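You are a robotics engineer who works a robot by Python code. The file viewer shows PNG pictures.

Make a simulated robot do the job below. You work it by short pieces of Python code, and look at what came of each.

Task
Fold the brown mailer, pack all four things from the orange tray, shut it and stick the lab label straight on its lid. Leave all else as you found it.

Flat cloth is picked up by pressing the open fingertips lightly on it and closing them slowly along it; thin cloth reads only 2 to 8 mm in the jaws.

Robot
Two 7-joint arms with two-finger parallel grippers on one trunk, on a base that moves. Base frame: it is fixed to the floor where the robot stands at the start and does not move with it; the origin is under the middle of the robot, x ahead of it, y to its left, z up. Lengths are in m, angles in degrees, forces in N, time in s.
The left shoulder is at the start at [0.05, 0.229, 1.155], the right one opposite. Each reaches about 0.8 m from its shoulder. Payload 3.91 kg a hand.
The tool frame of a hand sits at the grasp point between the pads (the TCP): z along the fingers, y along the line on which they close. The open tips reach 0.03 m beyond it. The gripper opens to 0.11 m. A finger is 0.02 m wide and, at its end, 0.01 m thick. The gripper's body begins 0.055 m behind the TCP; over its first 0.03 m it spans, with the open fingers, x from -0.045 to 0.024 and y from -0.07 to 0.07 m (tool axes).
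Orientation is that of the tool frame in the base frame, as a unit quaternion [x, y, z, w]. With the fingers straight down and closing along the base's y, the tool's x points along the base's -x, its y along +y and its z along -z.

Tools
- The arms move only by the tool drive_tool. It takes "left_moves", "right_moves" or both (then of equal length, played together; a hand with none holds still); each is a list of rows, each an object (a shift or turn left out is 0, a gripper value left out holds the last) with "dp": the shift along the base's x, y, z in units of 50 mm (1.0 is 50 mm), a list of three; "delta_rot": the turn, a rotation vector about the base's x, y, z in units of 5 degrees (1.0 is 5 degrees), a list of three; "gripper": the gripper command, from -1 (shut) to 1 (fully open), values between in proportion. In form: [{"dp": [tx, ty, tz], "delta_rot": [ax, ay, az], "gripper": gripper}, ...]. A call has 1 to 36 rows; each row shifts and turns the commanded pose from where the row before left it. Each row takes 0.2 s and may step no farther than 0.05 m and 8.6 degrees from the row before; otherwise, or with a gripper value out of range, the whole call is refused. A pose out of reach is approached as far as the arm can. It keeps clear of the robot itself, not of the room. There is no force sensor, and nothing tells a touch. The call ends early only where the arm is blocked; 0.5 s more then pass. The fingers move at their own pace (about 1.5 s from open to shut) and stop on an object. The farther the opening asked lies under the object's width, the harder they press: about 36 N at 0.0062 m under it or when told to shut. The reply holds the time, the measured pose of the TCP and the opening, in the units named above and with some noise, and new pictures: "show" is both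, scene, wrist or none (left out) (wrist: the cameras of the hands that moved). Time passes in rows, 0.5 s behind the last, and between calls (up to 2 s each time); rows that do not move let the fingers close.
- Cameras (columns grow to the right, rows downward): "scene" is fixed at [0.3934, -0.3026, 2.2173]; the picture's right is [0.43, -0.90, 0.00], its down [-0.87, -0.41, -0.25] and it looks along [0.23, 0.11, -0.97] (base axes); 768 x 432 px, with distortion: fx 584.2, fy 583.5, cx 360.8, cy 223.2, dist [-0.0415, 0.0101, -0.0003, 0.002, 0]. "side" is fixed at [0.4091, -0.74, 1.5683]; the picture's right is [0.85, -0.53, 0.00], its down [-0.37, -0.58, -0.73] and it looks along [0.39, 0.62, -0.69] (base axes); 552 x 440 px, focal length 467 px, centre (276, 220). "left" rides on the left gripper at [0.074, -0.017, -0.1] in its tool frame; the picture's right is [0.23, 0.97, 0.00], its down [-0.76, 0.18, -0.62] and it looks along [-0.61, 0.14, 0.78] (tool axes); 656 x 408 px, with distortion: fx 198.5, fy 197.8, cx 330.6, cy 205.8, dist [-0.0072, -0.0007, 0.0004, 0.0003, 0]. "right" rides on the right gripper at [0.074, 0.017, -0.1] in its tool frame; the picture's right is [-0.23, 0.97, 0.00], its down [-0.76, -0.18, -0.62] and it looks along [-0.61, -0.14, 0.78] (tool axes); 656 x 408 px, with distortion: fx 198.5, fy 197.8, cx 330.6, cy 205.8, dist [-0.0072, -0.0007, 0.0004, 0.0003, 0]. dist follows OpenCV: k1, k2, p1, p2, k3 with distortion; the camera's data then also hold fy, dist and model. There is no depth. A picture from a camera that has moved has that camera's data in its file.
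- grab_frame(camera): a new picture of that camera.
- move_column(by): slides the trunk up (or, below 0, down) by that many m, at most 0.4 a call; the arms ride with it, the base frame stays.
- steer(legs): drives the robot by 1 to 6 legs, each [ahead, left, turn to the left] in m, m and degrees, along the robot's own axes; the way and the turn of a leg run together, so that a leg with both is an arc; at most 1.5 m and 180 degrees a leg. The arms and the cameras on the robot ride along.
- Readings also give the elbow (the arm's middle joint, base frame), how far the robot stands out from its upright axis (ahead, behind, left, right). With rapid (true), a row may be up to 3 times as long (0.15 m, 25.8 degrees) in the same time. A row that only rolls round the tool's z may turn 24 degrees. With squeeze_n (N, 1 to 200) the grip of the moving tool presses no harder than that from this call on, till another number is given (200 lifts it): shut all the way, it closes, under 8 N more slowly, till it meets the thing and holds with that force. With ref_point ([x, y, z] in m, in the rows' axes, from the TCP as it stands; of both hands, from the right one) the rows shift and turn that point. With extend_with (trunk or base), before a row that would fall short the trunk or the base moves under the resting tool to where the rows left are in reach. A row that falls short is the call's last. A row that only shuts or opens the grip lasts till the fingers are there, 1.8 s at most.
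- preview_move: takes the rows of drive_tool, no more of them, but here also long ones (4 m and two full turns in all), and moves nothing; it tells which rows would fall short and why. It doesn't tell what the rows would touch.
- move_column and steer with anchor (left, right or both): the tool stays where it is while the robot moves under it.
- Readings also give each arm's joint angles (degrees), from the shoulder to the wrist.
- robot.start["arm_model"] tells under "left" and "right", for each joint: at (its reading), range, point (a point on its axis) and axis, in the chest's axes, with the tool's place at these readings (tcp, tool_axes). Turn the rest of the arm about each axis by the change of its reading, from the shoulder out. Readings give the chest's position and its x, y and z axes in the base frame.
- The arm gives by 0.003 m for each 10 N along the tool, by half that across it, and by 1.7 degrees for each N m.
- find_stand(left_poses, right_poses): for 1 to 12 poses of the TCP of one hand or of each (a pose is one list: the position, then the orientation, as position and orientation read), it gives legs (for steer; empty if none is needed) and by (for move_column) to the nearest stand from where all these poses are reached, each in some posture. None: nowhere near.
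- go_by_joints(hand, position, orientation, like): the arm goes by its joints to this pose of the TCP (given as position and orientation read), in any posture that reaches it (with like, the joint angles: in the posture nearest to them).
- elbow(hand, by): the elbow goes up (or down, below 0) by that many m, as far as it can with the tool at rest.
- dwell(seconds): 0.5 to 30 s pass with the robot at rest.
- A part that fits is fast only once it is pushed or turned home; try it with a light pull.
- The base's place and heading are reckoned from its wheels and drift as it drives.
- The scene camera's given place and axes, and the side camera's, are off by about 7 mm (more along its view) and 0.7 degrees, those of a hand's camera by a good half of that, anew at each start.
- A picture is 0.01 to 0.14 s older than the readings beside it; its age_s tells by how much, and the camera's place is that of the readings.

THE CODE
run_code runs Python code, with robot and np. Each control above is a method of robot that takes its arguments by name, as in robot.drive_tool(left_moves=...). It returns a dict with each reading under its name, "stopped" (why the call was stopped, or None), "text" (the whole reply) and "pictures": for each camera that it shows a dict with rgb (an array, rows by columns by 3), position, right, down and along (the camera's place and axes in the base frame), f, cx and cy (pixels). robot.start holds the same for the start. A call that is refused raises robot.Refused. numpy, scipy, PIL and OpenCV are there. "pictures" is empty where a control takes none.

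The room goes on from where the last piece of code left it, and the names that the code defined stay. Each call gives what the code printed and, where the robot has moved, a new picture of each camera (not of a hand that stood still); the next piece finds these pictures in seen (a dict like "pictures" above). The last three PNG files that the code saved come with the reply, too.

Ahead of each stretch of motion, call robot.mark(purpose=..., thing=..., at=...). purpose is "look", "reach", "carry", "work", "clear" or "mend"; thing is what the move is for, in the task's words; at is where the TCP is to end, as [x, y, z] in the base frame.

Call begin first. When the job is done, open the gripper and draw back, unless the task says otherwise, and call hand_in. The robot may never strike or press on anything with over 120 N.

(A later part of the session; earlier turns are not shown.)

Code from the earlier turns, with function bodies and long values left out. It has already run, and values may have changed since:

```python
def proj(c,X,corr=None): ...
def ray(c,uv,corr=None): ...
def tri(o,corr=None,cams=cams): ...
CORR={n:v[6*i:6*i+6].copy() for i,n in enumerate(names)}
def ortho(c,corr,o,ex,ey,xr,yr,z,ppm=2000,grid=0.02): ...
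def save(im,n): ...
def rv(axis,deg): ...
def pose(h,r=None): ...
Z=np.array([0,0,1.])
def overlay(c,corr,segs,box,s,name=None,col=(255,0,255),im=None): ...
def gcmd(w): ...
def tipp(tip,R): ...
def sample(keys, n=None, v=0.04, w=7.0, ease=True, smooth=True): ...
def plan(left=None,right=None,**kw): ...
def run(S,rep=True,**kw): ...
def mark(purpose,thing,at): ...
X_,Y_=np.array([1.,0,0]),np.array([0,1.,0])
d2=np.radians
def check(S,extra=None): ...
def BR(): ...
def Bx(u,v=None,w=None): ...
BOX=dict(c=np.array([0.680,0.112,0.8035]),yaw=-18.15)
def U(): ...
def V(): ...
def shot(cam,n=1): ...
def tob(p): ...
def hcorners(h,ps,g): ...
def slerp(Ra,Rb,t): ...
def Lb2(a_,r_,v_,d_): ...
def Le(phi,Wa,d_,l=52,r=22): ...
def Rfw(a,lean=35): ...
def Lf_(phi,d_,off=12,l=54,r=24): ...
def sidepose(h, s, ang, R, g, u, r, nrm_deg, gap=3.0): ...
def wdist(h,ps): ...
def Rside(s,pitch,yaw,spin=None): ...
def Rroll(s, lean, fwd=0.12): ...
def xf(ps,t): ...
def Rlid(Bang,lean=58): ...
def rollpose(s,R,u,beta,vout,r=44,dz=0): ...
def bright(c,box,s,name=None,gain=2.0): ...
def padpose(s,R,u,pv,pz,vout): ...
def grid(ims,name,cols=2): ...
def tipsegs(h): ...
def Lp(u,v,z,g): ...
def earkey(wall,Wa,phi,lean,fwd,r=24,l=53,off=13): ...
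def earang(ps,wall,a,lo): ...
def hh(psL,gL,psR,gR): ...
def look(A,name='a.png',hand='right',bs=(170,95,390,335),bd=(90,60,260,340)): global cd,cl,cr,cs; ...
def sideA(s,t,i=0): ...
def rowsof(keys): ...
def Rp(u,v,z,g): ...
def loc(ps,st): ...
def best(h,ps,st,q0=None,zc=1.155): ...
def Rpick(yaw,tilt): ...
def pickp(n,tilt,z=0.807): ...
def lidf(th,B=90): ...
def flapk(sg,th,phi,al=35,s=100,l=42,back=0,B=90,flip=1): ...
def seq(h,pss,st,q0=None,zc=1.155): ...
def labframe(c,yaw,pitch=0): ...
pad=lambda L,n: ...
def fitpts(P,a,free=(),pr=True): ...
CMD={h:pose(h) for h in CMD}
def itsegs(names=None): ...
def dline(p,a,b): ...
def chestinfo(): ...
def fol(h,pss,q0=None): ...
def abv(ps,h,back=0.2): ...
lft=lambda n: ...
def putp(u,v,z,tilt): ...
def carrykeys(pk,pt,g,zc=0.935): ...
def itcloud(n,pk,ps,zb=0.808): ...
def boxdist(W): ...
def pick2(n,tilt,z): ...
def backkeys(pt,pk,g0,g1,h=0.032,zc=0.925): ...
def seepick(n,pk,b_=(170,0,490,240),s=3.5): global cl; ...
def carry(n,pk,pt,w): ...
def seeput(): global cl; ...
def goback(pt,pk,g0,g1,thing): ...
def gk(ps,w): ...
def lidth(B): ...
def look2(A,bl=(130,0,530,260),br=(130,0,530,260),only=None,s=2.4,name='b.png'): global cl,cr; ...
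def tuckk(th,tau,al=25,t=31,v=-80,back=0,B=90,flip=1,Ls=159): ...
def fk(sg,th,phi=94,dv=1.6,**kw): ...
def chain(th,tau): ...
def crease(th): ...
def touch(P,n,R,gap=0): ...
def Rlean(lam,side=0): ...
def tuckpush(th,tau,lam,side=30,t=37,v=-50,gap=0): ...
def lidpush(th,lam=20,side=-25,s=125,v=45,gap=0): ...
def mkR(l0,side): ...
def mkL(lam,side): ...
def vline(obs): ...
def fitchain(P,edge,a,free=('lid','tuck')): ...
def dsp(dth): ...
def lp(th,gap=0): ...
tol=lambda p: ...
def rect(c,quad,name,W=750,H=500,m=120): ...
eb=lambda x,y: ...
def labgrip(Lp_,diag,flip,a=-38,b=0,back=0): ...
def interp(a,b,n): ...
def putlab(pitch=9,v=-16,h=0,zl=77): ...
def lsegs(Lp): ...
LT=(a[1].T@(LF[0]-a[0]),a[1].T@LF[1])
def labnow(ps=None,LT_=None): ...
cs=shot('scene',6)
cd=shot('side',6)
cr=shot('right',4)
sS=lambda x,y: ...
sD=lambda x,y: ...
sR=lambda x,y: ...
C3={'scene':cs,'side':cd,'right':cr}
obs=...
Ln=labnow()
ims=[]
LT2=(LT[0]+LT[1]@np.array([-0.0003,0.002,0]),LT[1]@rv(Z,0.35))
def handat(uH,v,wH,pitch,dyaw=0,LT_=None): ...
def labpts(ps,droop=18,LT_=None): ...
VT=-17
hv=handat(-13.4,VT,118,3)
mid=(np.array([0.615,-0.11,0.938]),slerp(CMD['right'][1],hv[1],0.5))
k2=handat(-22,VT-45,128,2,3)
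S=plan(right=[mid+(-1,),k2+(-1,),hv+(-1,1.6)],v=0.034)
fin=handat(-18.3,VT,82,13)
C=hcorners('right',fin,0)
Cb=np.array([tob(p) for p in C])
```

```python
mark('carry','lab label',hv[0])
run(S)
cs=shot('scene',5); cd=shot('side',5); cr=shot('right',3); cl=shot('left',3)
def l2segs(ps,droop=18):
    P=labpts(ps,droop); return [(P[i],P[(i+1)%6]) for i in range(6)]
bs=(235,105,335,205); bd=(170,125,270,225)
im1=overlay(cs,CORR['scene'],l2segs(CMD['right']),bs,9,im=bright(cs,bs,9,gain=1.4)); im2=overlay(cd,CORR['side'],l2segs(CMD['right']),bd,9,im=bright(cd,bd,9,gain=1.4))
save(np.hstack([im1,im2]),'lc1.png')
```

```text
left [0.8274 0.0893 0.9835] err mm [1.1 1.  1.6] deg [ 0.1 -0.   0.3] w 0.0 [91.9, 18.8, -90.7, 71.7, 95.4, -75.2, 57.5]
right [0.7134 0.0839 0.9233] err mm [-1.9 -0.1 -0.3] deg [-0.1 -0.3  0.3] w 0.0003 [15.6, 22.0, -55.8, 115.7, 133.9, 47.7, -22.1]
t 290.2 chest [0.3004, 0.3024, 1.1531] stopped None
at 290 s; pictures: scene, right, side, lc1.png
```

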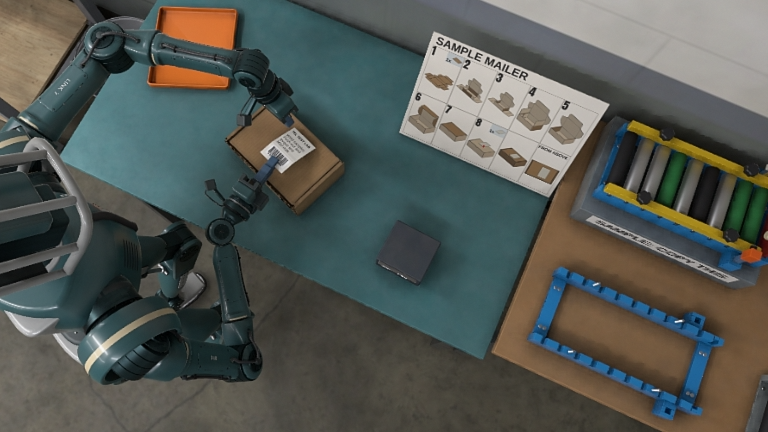

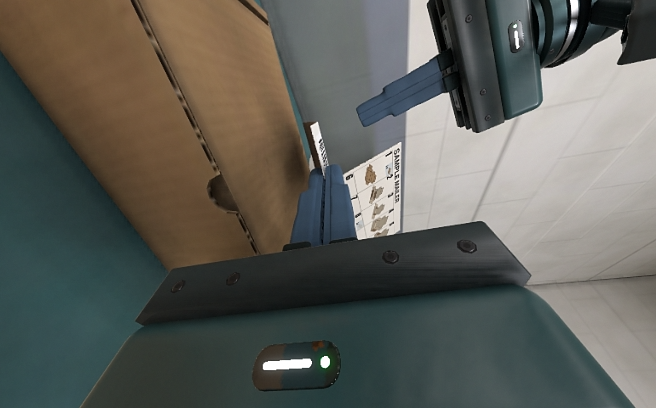

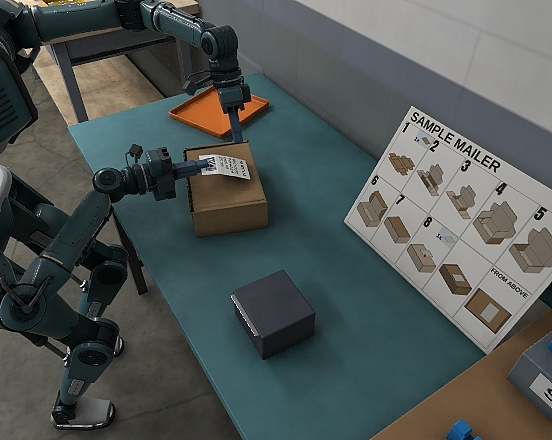

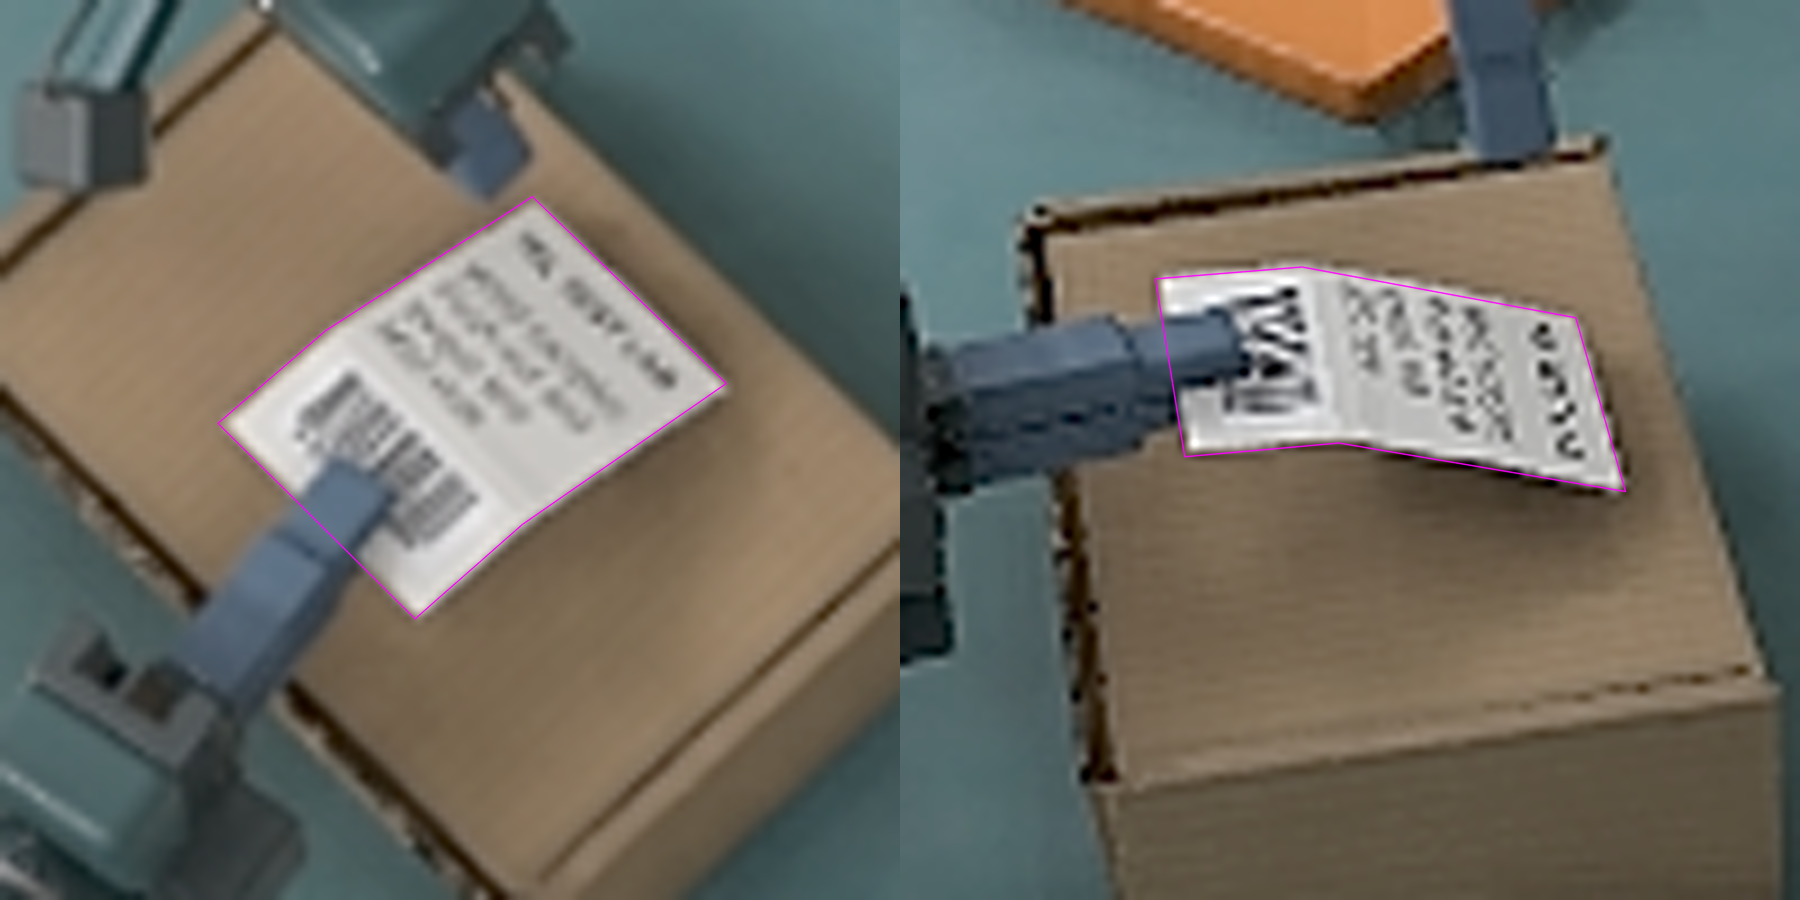

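```python
from scipy.ndimage import map_coordinates, gaussian_filter1d
def edge(c,nm,P0,P1,nrm,rng=5,n=25,ch=2,sign=1,t0=0.1,t1=0.9):
    # offset (mm, along nrm) of the strongest edge along the 3D segment; returns mean offset, slope deg
    img=c['rgb'][...,ch].astype(float); ts=np.linspace(t0,t1,n); ds=np.arange(-rng,rng+.01,0.1); out=[]
    for t in ts:
        W=P0+(P1-P0)*t+ds[:,None]*nrm/1000; uv=proj(c,W,CORR[nm])-0.5
        pr=map_coordinates(img,[uv[:,1],uv[:,0]],order=3); g=gaussian_filter1d(pr,6,order=1)*sign
        out.append(ds[np.argmax(g)])
    L=np.linalg.norm(P1-P0)*1000; out=np.array(out); k=np.polyfit((ts-0.5)*L,out,1)
    r=out-np.polyval(k,(ts-0.5)*L); ok=np.abs(r)<max(2*r.std(),0.2); k=np.polyfit(((ts-0.5)*L)[ok],out[ok],1)
    return round(k[1],1),round(np.degrees(k[0]),2),round(r[ok].std(),2)
P=labpts(CMD['right'])
for nm,c in [('scene',cs),('side',cd)]:
    print(nm,'lab left',edge(c,nm,P[1],P[2],V(),sign=-1),'right',edge(c,nm,P[4],P[3],V(),sign=1),'far',edge(c,nm,P[3],P[2],U(),sign=-1),'near',edge(c,nm,P[5],P[0],U(),sign=1))
    print(nm,'lid back',edge(c,nm,Bx(82,-110,77),Bx(82,30 if nm=='scene' else 110,77),U(),ch=0,sign=-1),'front',edge(c,nm,Bx(-80,-110,75),Bx(-80,110,75),U(),ch=0,sign=1,rng=3),
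      'right wall',edge(c,nm,Bx(-80,-127,77),Bx(80,-127,77),V(),ch=0,sign=1,rng=4))
sg=[(Bx(82,-115,77),Bx(82,114,77)),(Bx(-80,-115,75),Bx(-80,114,75)),(Bx(-80,114,75),Bx(82,114,77)),(Bx(-87,-120,77),Bx(-87,120,77))]
im=overlay(cr,CORR['right'],sg+l2segs(pose('right')),(100,0,400,270),4,im=bright(cr,(100,0,400,270),4,gain=1.6))
save(im,'lc2.png')
im=overlay(cl,CORR['left'],sg+l2segs(CMD['right']),(150,0,600,240),3,im=bright(cl,(150,0,600,240),3,gain=1.3))
save(im,'lc3.png')
```

```text
scene lab left (np.float64(-1.2), np.float64(-0.55), np.float64(0.25)) right (np.float64(-0.7), np.float64(-0.56), np.float64(0.16)) far (np.float64(-0.2), np.float64(0.23), np.float64(0.12)) near (np.float64(-0.5), np.float64(1.07), np.float64(2.28))
scene lid back (np.float64(-0.5), np.float64(0.14), np.float64(0.08)) front (np.float64(0.0), np.float64(0.02), np.float64(0.47)) right wall (np.float64(-0.6), np.float64(-0.12), np.float64(0.17))
side lab left (np.float64(1.9), np.float64(-0.65), np.float64(1.09)) right (np.float64(1.7), np.float64(-1.58), np.float64(1.07)) far (np.float64(0.4), np.float64(0.26), np.float64(0.34)) near (np.float64(-0.4), np.float64(-1.85), np.float64(1.96))
side lid back (np.float64(-0.8), np.float64(-0.45), np.float64(0.57)) front (np.float64(0.5), np.float64(0.09), np.float64(0.86)) right wall (np.float64(0.6), np.float64(-0.12), np.float64(0.49))
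at 290 s; pictures: lc2.png, lc3.png
```

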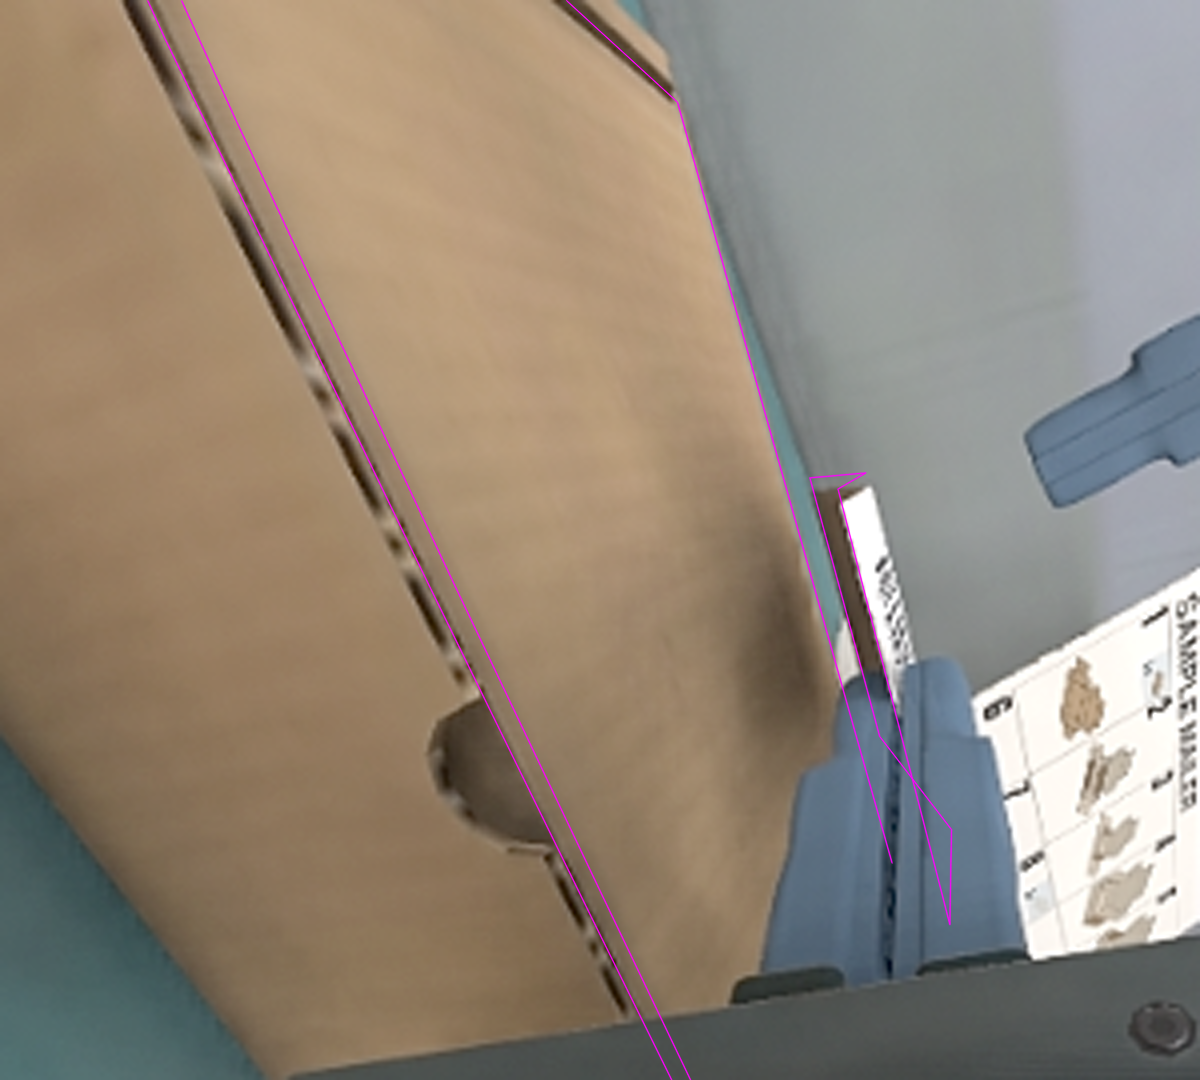

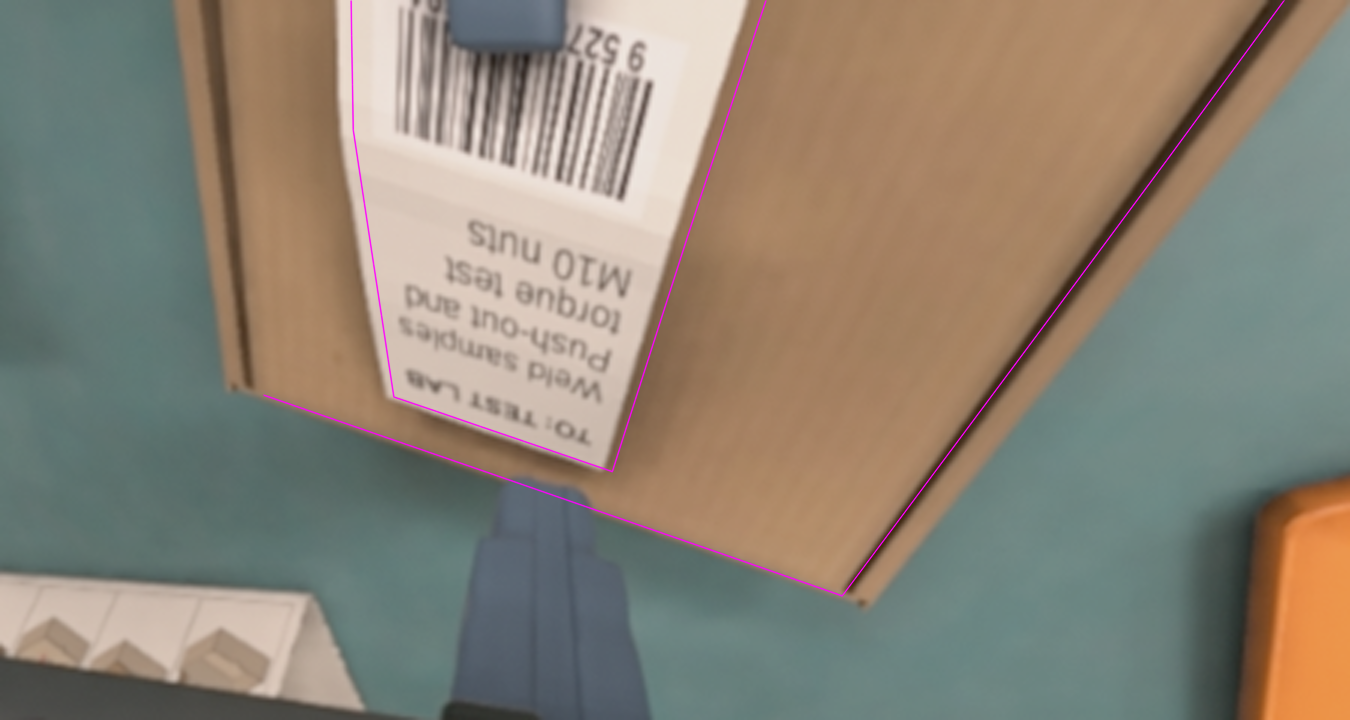

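```python
DY=0.25; VT=-16.3
lidw=lambda u:73.3+(u+50)*3.7/132
def arcH(h): return 58.5-np.sqrt(76.7**2-h**2)
K=[handat(arcH(27.4),VT,76.5+27.4,3.5,DY),handat(arcH(19),VT,76.5+19,9,DY),handat(arcH(10),VT,76.5+10,15,DY),handat(arcH(2.2),VT,76.5+2.2,20,DY)]
fin=K[-1]
C=hcorners('right',fin,0); Cb=np.array([tob(p) for p in C]); print(Cb[np.argsort(Cb[:,2])[:10]].round(1))
RL=Rlean(3,-14)
def Lat(u,d,R=None): return tipp(Bx(u,VT-5,lidw(u)+0.3+2.1+d),R if R is not None else RL)
print(hh(Lat(36,-2),0,fin,0),hh(Lat(20,-2),0,fin,0))
S=plan(right=[k+(-1,) for k in K],left=[Lat(38,14)+(-1,)],v=0.007,w=3.0,n=9)
print(len(S['right']))
for l,r in zip(S['left'],S['right']):
    P=np.array([tob(p) for p in labpts(r[:2])]); print('H',((P[1]+P[4])/2).round(1),'Ltip',tob(l[0]+0.03*l[1][:,2]).round(0),hh(l[:2],0,r[:2],0))
check(S,{'left':[Lat(38,-2),Lat(0,-3),Lat(-40,-3)],'right':[fin,fin,fin]})
```

```text
[[-130.4  -59.2   59. ]
 [-139.7  -12.2   62.3]
 [ -39.   -27.5   75.7]
 [ -42.7   -8.9   77. ]
 [ -58.6  -34.    77.5]
 [-185.6  -71.6   79.1]
 [ -63.3  -10.5   79.1]
 [ -57.4  -31.6   82.4]
 [-194.9  -24.6   82.4]
 [ -61.1  -13.    83.7]]
('body', 36) ('body', 25)
9
H [-13.2 -16.9 114.6] Ltip [ 42.   9. 147.] ('tip', 71)
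H [-13.1 -16.6 108.3] Ltip [ 41.   5. 141.] ('tip', 70)
H [-13.2 -16.2 103.1] Ltip [ 41.   1. 133.] ('tip', 68)
H [-14.9 -16.2  98.3] Ltip [ 40.  -3. 125.] ('tip', 66)
H [-16.2 -16.3  93.4] Ltip [ 40.  -8. 117.] ('tip', 65)
H [-17.2 -16.3  88.8] Ltip [ 39. -12. 109.] ('tip', 63)
H [-17.8 -16.3  84.1] Ltip [ 39. -17. 101.] ('body', 58)
H [-18.1 -16.3  80.4] Ltip [ 38. -20.  95.] ('body', 52)
H [-18.2 -16.3  78.7] Ltip [ 38. -21.  92.] ('body', 48)
9 rows (every 1): every row is in reach
at 290 s; pictures: scene, side
```

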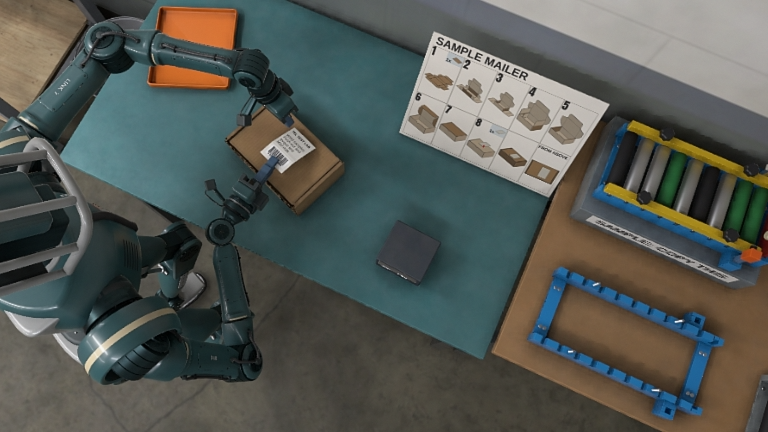

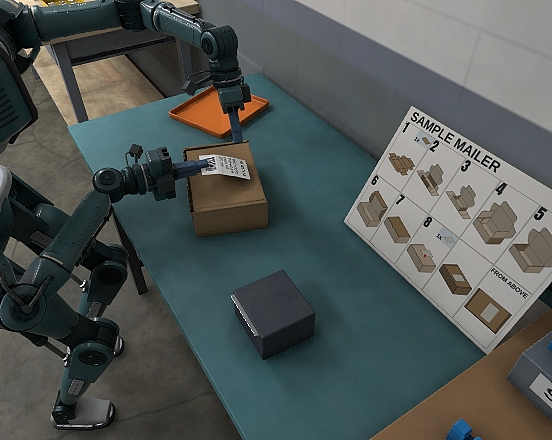

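```python
mark('carry','lab label',fin[0])
run(S)
cs=shot('scene',5); cd=shot('side',5); cr=shot('right',3); cl=shot('left',3)
im1=overlay(cs,CORR['scene'],l2segs(CMD['right'],-18.4),bs,9,im=bright(cs,bs,9,gain=1.4)); im2=overlay(cd,CORR['side'],l2segs(CMD['right'],-18.4),bd,9,im=bright(cd,bd,9,gain=1.4))
save(np.hstack([im1,im2]),'lc4.png')
save(bright(cr,(240,70,400,230),6,gain=1.5),'lc5.png')
P=labpts(CMD['right'],-18.4)
for nm,c in [('scene',cs),('side',cd)]:
    print(nm,'right',edge(c,nm,P[4],P[3],V(),sign=1),'far',edge(c,nm,P[3],P[2],U(),sign=-1,t1=0.4))
```

```text
left [0.8116 0.0611 0.9264] err mm [-0.9  1.7  2.2] deg [-0.  -0.3  0.1] w 0.0 [87.4, 12.1, -93.9, 65.2, 94.4, -71.4, 57.1]
right [0.7124 0.0856 0.899 ] err mm [-1.3  0.5  0.2] deg [-0.1 -0.2 -0.2] w 0.0003 [20.4, 21.9, -56.1, 117.9, 157.8, 59.9, -32.7]
t 292.3 chest [0.3004, 0.3027, 1.1538] stopped None
scene right (np.float64(-0.8), np.float64(-0.06), np.float64(0.09)) far (np.float64(2.0), np.float64(0.89), np.float64(0.06))
side right (np.float64(1.3), np.float64(1.3), np.float64(0.57)) far (np.float64(2.6), np.float64(1.67), np.float64(0.33))
at 292 s; pictures: scene, right, left, side, lc4.png, lc5.png
```

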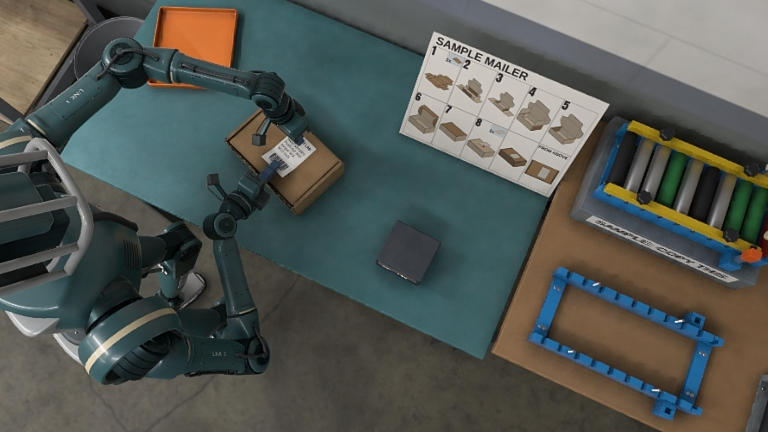

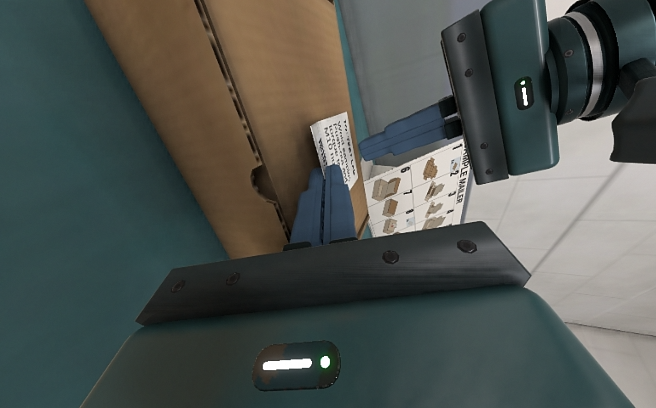

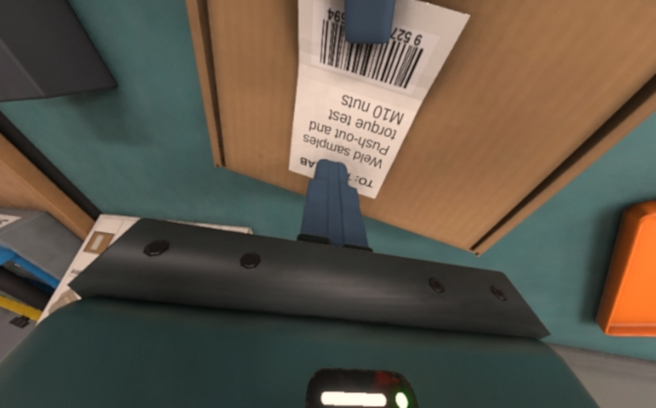

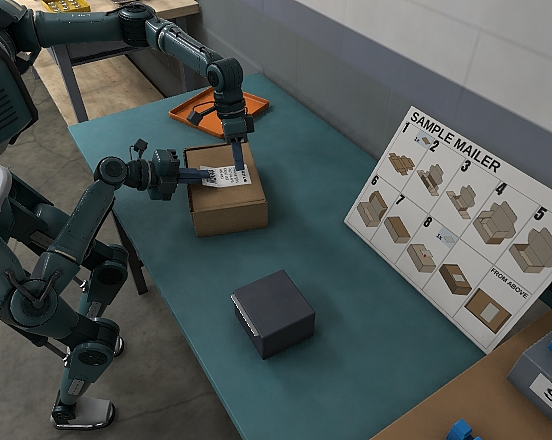

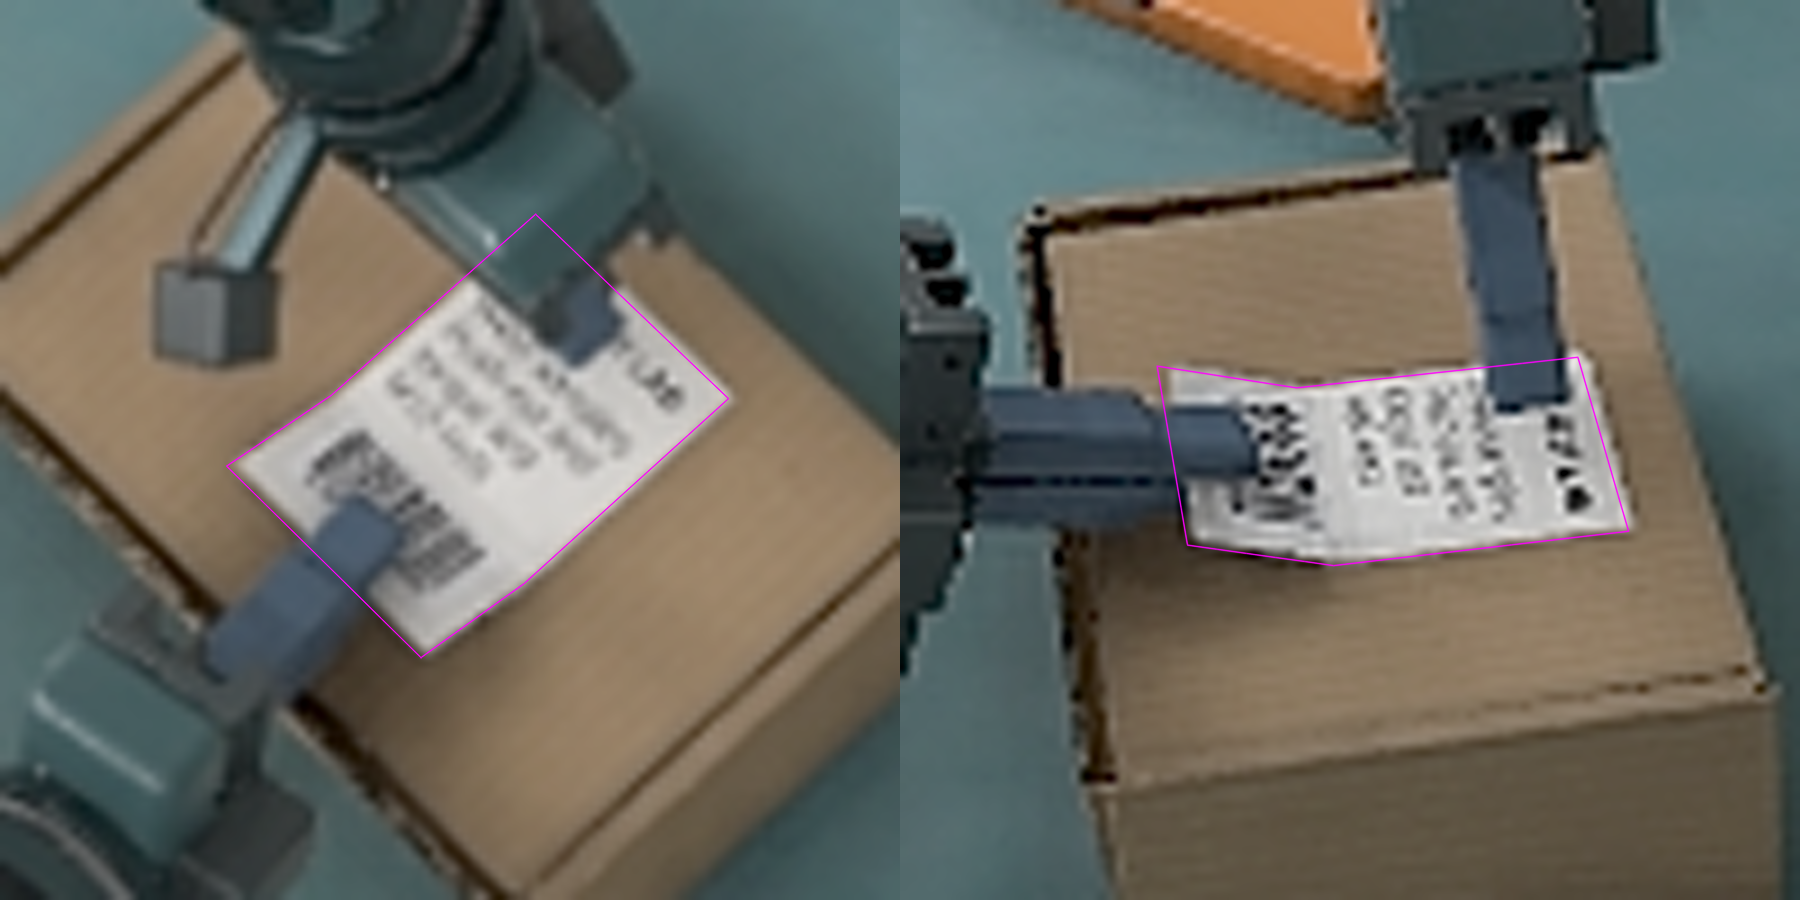

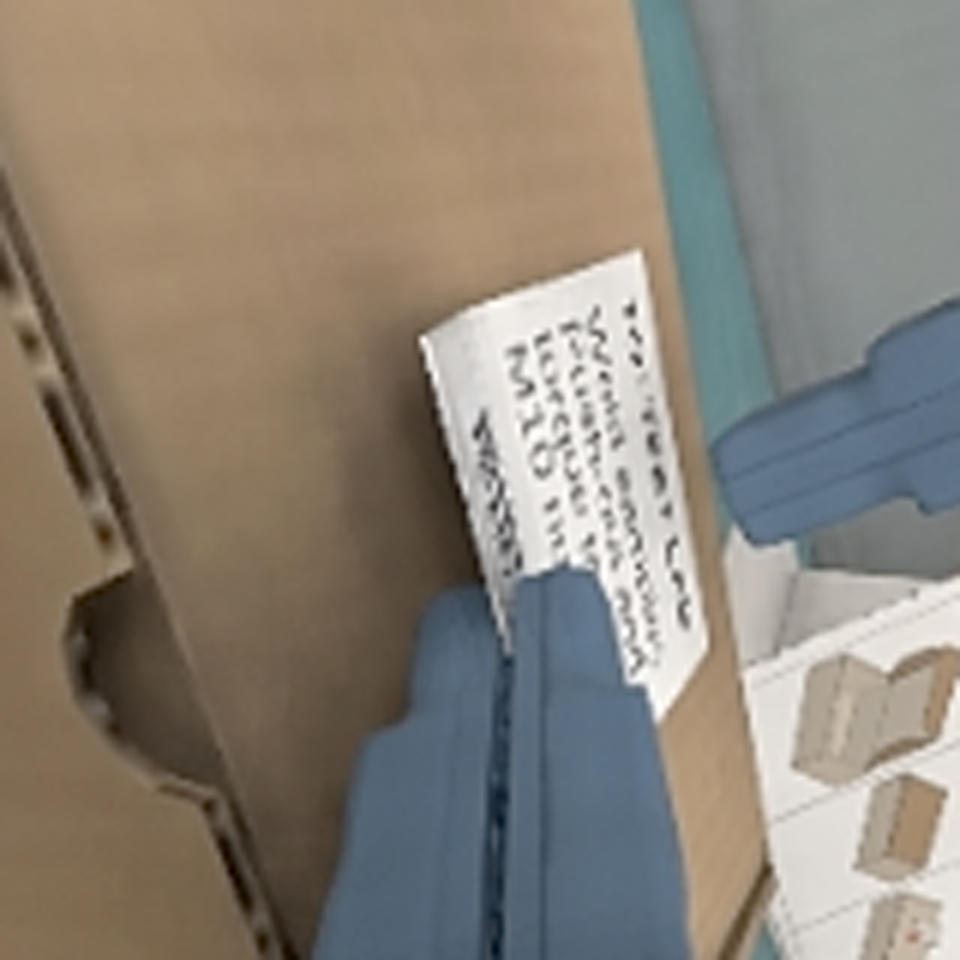

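```python
pL=Lat(33,-1.8)
mark('work','lab label',pL[0])
S=plan(left=[Lat(34,3)+(-1,),pL+(-1,2.0)],v=0.008,n=4)
S['left']+= [pL+(-1,)]
run(S)
cr=shot('right',3); cd=shot('side',3)
save(np.hstack([bright(cr,(260,90,410,240),6,gain=1.5),bright(cd,bd,9,gain=1.4)]),'lc6.png')
print(tob(pose('left')[0]+0.03*pose('left')[1][:,2]), tob(pL[0]+0.03*pL[1][:,2]))
```

```text
left [0.8081 0.0617 0.9115] err mm [0.3 0.6 3.2] deg [-0.1 -0.3 -0. ] w 0.0 [85.9, 12.5, -94.4, 66.2, 93.1, -69.9, 57.9]
right [0.7143 0.0854 0.899 ] err mm [0.6 0.3 0.2] deg [-0.  -0.2  0. ] w 0.0003 [20.4, 21.9, -56.2, 118.0, 157.9, 59.8, -32.7]
t 293.5 chest [0.3002, 0.3031, 1.1539] stopped None
[ 33.2653484  -20.66243761  79.44016641] [ 33.         -21.3         76.22651515]
at 294 s; pictures: scene, left, side, lc6.png
```

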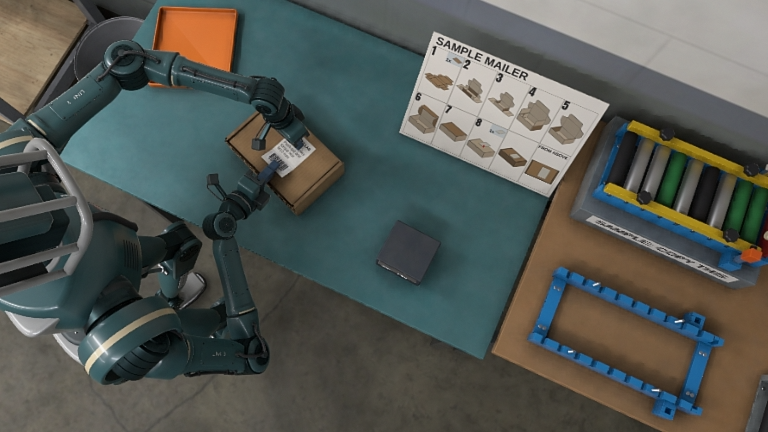

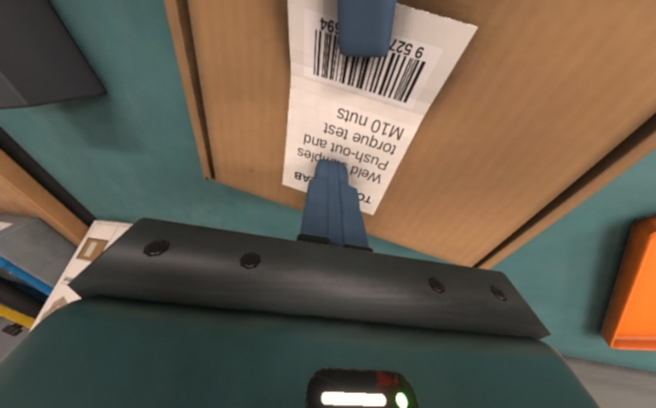

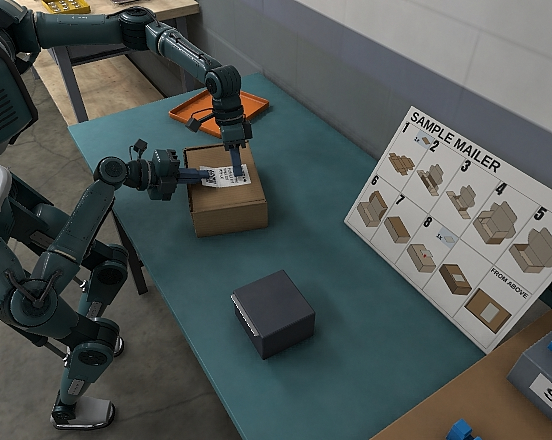

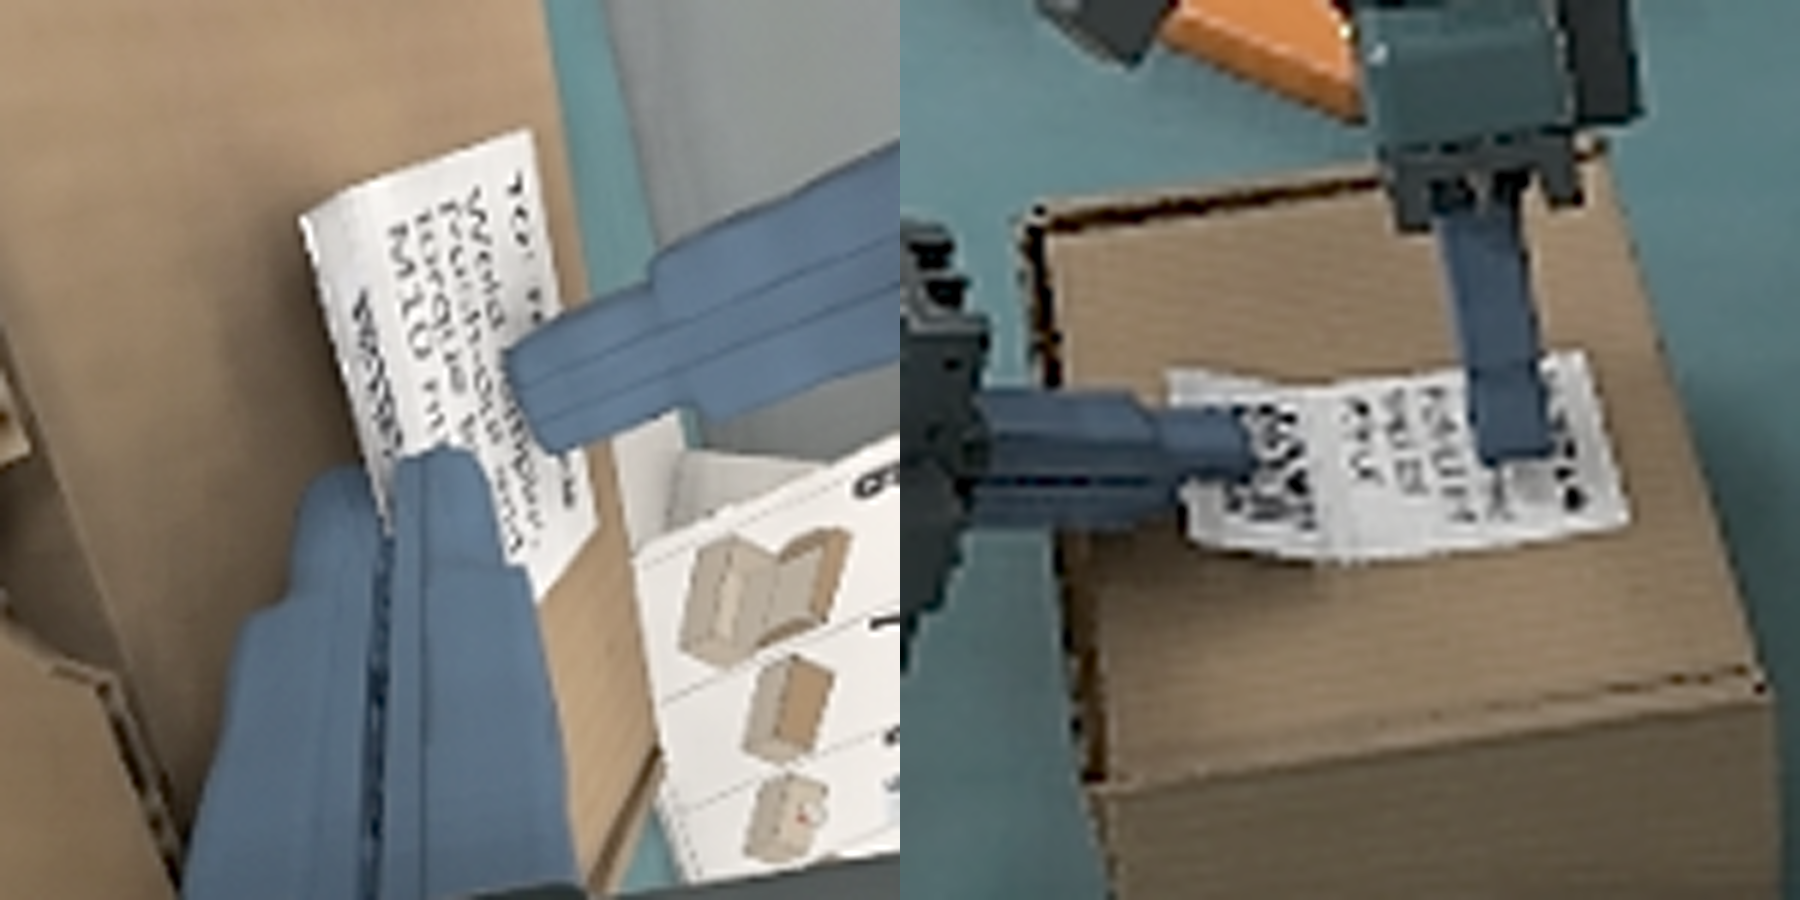

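```python
p0,R0=CMD['right']; g5=gcmd(0.0055)
o1=(p0+R0[:,1]*0.0015,R0,g5)
o2=(o1[0]-R0[:,2]*0.026,R0)
Rend=rv(Z,-8)@handat(0,0,0,10)[1]
end=(np.array([0.585,0.0,0.965]),Rend)
o3=(o1[0]-R0[:,2]*0.06+np.array([0,-0.008,0.008]),slerp(R0,Rend,0.15))
rows=[o1,o1]+sample([o1,o2+(g5,2.5),o3+(gcmd(0.025),),end+(1.0,)],v=0.03)
S={'right':rows}
for s in rows: print(tob(s[0]+0.03*s[1][:,2]).round(0),round((s[2]+1)*55,1),hh(CMD['left'],0,s[:2],(s[2]+1)*0.055), np.array([tob(p) for p in hcorners('right',s[:2],(s[2]+1)*0.055)[:16]])[:,2].min().round(0))
check(S)
```

```text
[-37. -18.  87.] 5.5 ('body', 33) 74.0
[-37. -18.  87.] 5.5 ('body', 33) 74.0
[-39. -17.  87.] 5.5 ('body', 34) 75.0
[-45. -18.  89.] 5.5 ('body', 38) 77.0
[-58. -22.  94.] 5.5 ('body', 47) 82.0
[-77. -32. 107.] 14.7 ('finger', 60) 90.0
[-95. -44. 120.] 31.5 ('finger', 51) 95.0
[-108.  -58.  131.] 46.5 ('tip', 46) 98.0
[-119.  -75.  140.] 61.6 ('tip', 53) 100.0
[-126.  -96.  148.] 77.0 ('tip', 71) 100.0
[-129. -119.  154.] 92.6 ('tip', 93) 97.0
[-128. -138.  156.] 104.4 ('tip', 110) 93.0
[-127. -147.  157.] 110.0 ('tip', 118) 91.0
13 rows (every 1): right hand would fall short: row 12 (row 12: joint 4 at its end (1 is at the shoulder); short by 0.01 m and 1.0 degrees; the last pose is in reach with the trunk moved by 0.05 m; with extend_with the robot looks for a place from which the rows are in reach)
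at 294 s; pictures: scene, side
```

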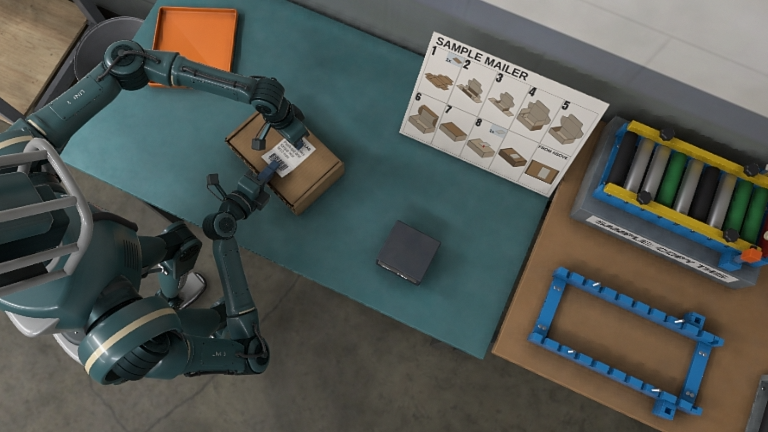

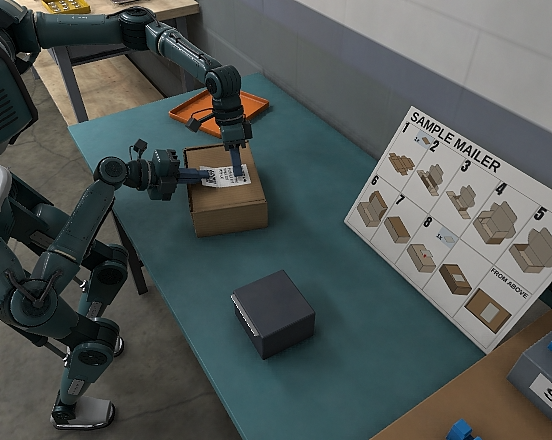

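```python
end=(np.array([0.60,-0.095,0.975]),rv(Z,-12)@handat(0,0,0,14)[1])
o3=(o1[0]-R0[:,2]*0.052+np.array([0,-0.012,0.012]),slerp(R0,end[1],0.15))
rows=[o1,o1]+sample([o1,o2+(g5,2.5),o3+(gcmd(0.008),),end+(1.0,)],v=0.035)
S={'right':rows}
for s in rows: print(tob(s[0]+0.03*s[1][:,2]).round(0),round((s[2]+1)*55,1),hh(CMD['left'],0,s[:2],(s[2]+1)*0.055), np.array([tob(p) for p in hcorners('right',s[:2],(s[2]+1)*0.055)[:16]])[:,2].min().round(0))
if check(S):
    mark('clear','lab label',end[0])
    run(S)
    cs=shot('scene',4); cd=shot('side',4); cl=shot('left',3)
    save(np.hstack([bright(cs,bs,9,gain=1.4),bright(cd,bd,9,gain=1.4)]),'lc7.png')
```

```text
[-37. -18.  87.] 5.5 ('body', 33) 74.0
[-37. -18.  87.] 5.5 ('body', 33) 74.0
[-40. -18.  87.] 5.5 ('body', 34) 75.0
[-48. -19.  90.] 5.5 ('body', 40) 78.0
[-65. -26.  99.] 5.6 ('body', 52) 86.0
[-83. -45. 120.] 9.0 ('finger', 56) 106.0
[-92. -66. 132.] 15.7 ('finger', 55) 114.0
[-98. -91. 142.] 26.4 ('tip', 64) 120.0
[-101. -120.  151.] 41.0 ('tip', 86) 121.0
[ -99. -153.  158.] 59.4 ('tip', 116) 119.0
[ -93. -189.  163.] 81.5 ('cam', 143) 113.0
[ -85. -218.  165.] 100.5 ('cam', 151) 106.0
[ -80. -233.  165.] 110.0 ('cam', 156) 101.0
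13 rows (every 1): every row is in reach
left [0.808  0.0617 0.9114] err mm [0.2 0.6 3.1] deg [-0.1 -0.3 -0. ] w 0.0 [85.7, 12.5, -94.5, 66.1, 93.0, -69.7, 57.8]
right [ 0.5987 -0.0949  0.9757] err mm [-1.3  0.1  0.7] deg [-0.2 -0.1  0.2] w 0.1097 [6.2, 59.6, -33.3, 139.6, 163.7, 56.1, -16.6]
t 296.5 chest [0.2996, 0.3036, 1.1551] stopped None
at 297 s; pictures: scene, right, side, lc7.png
```

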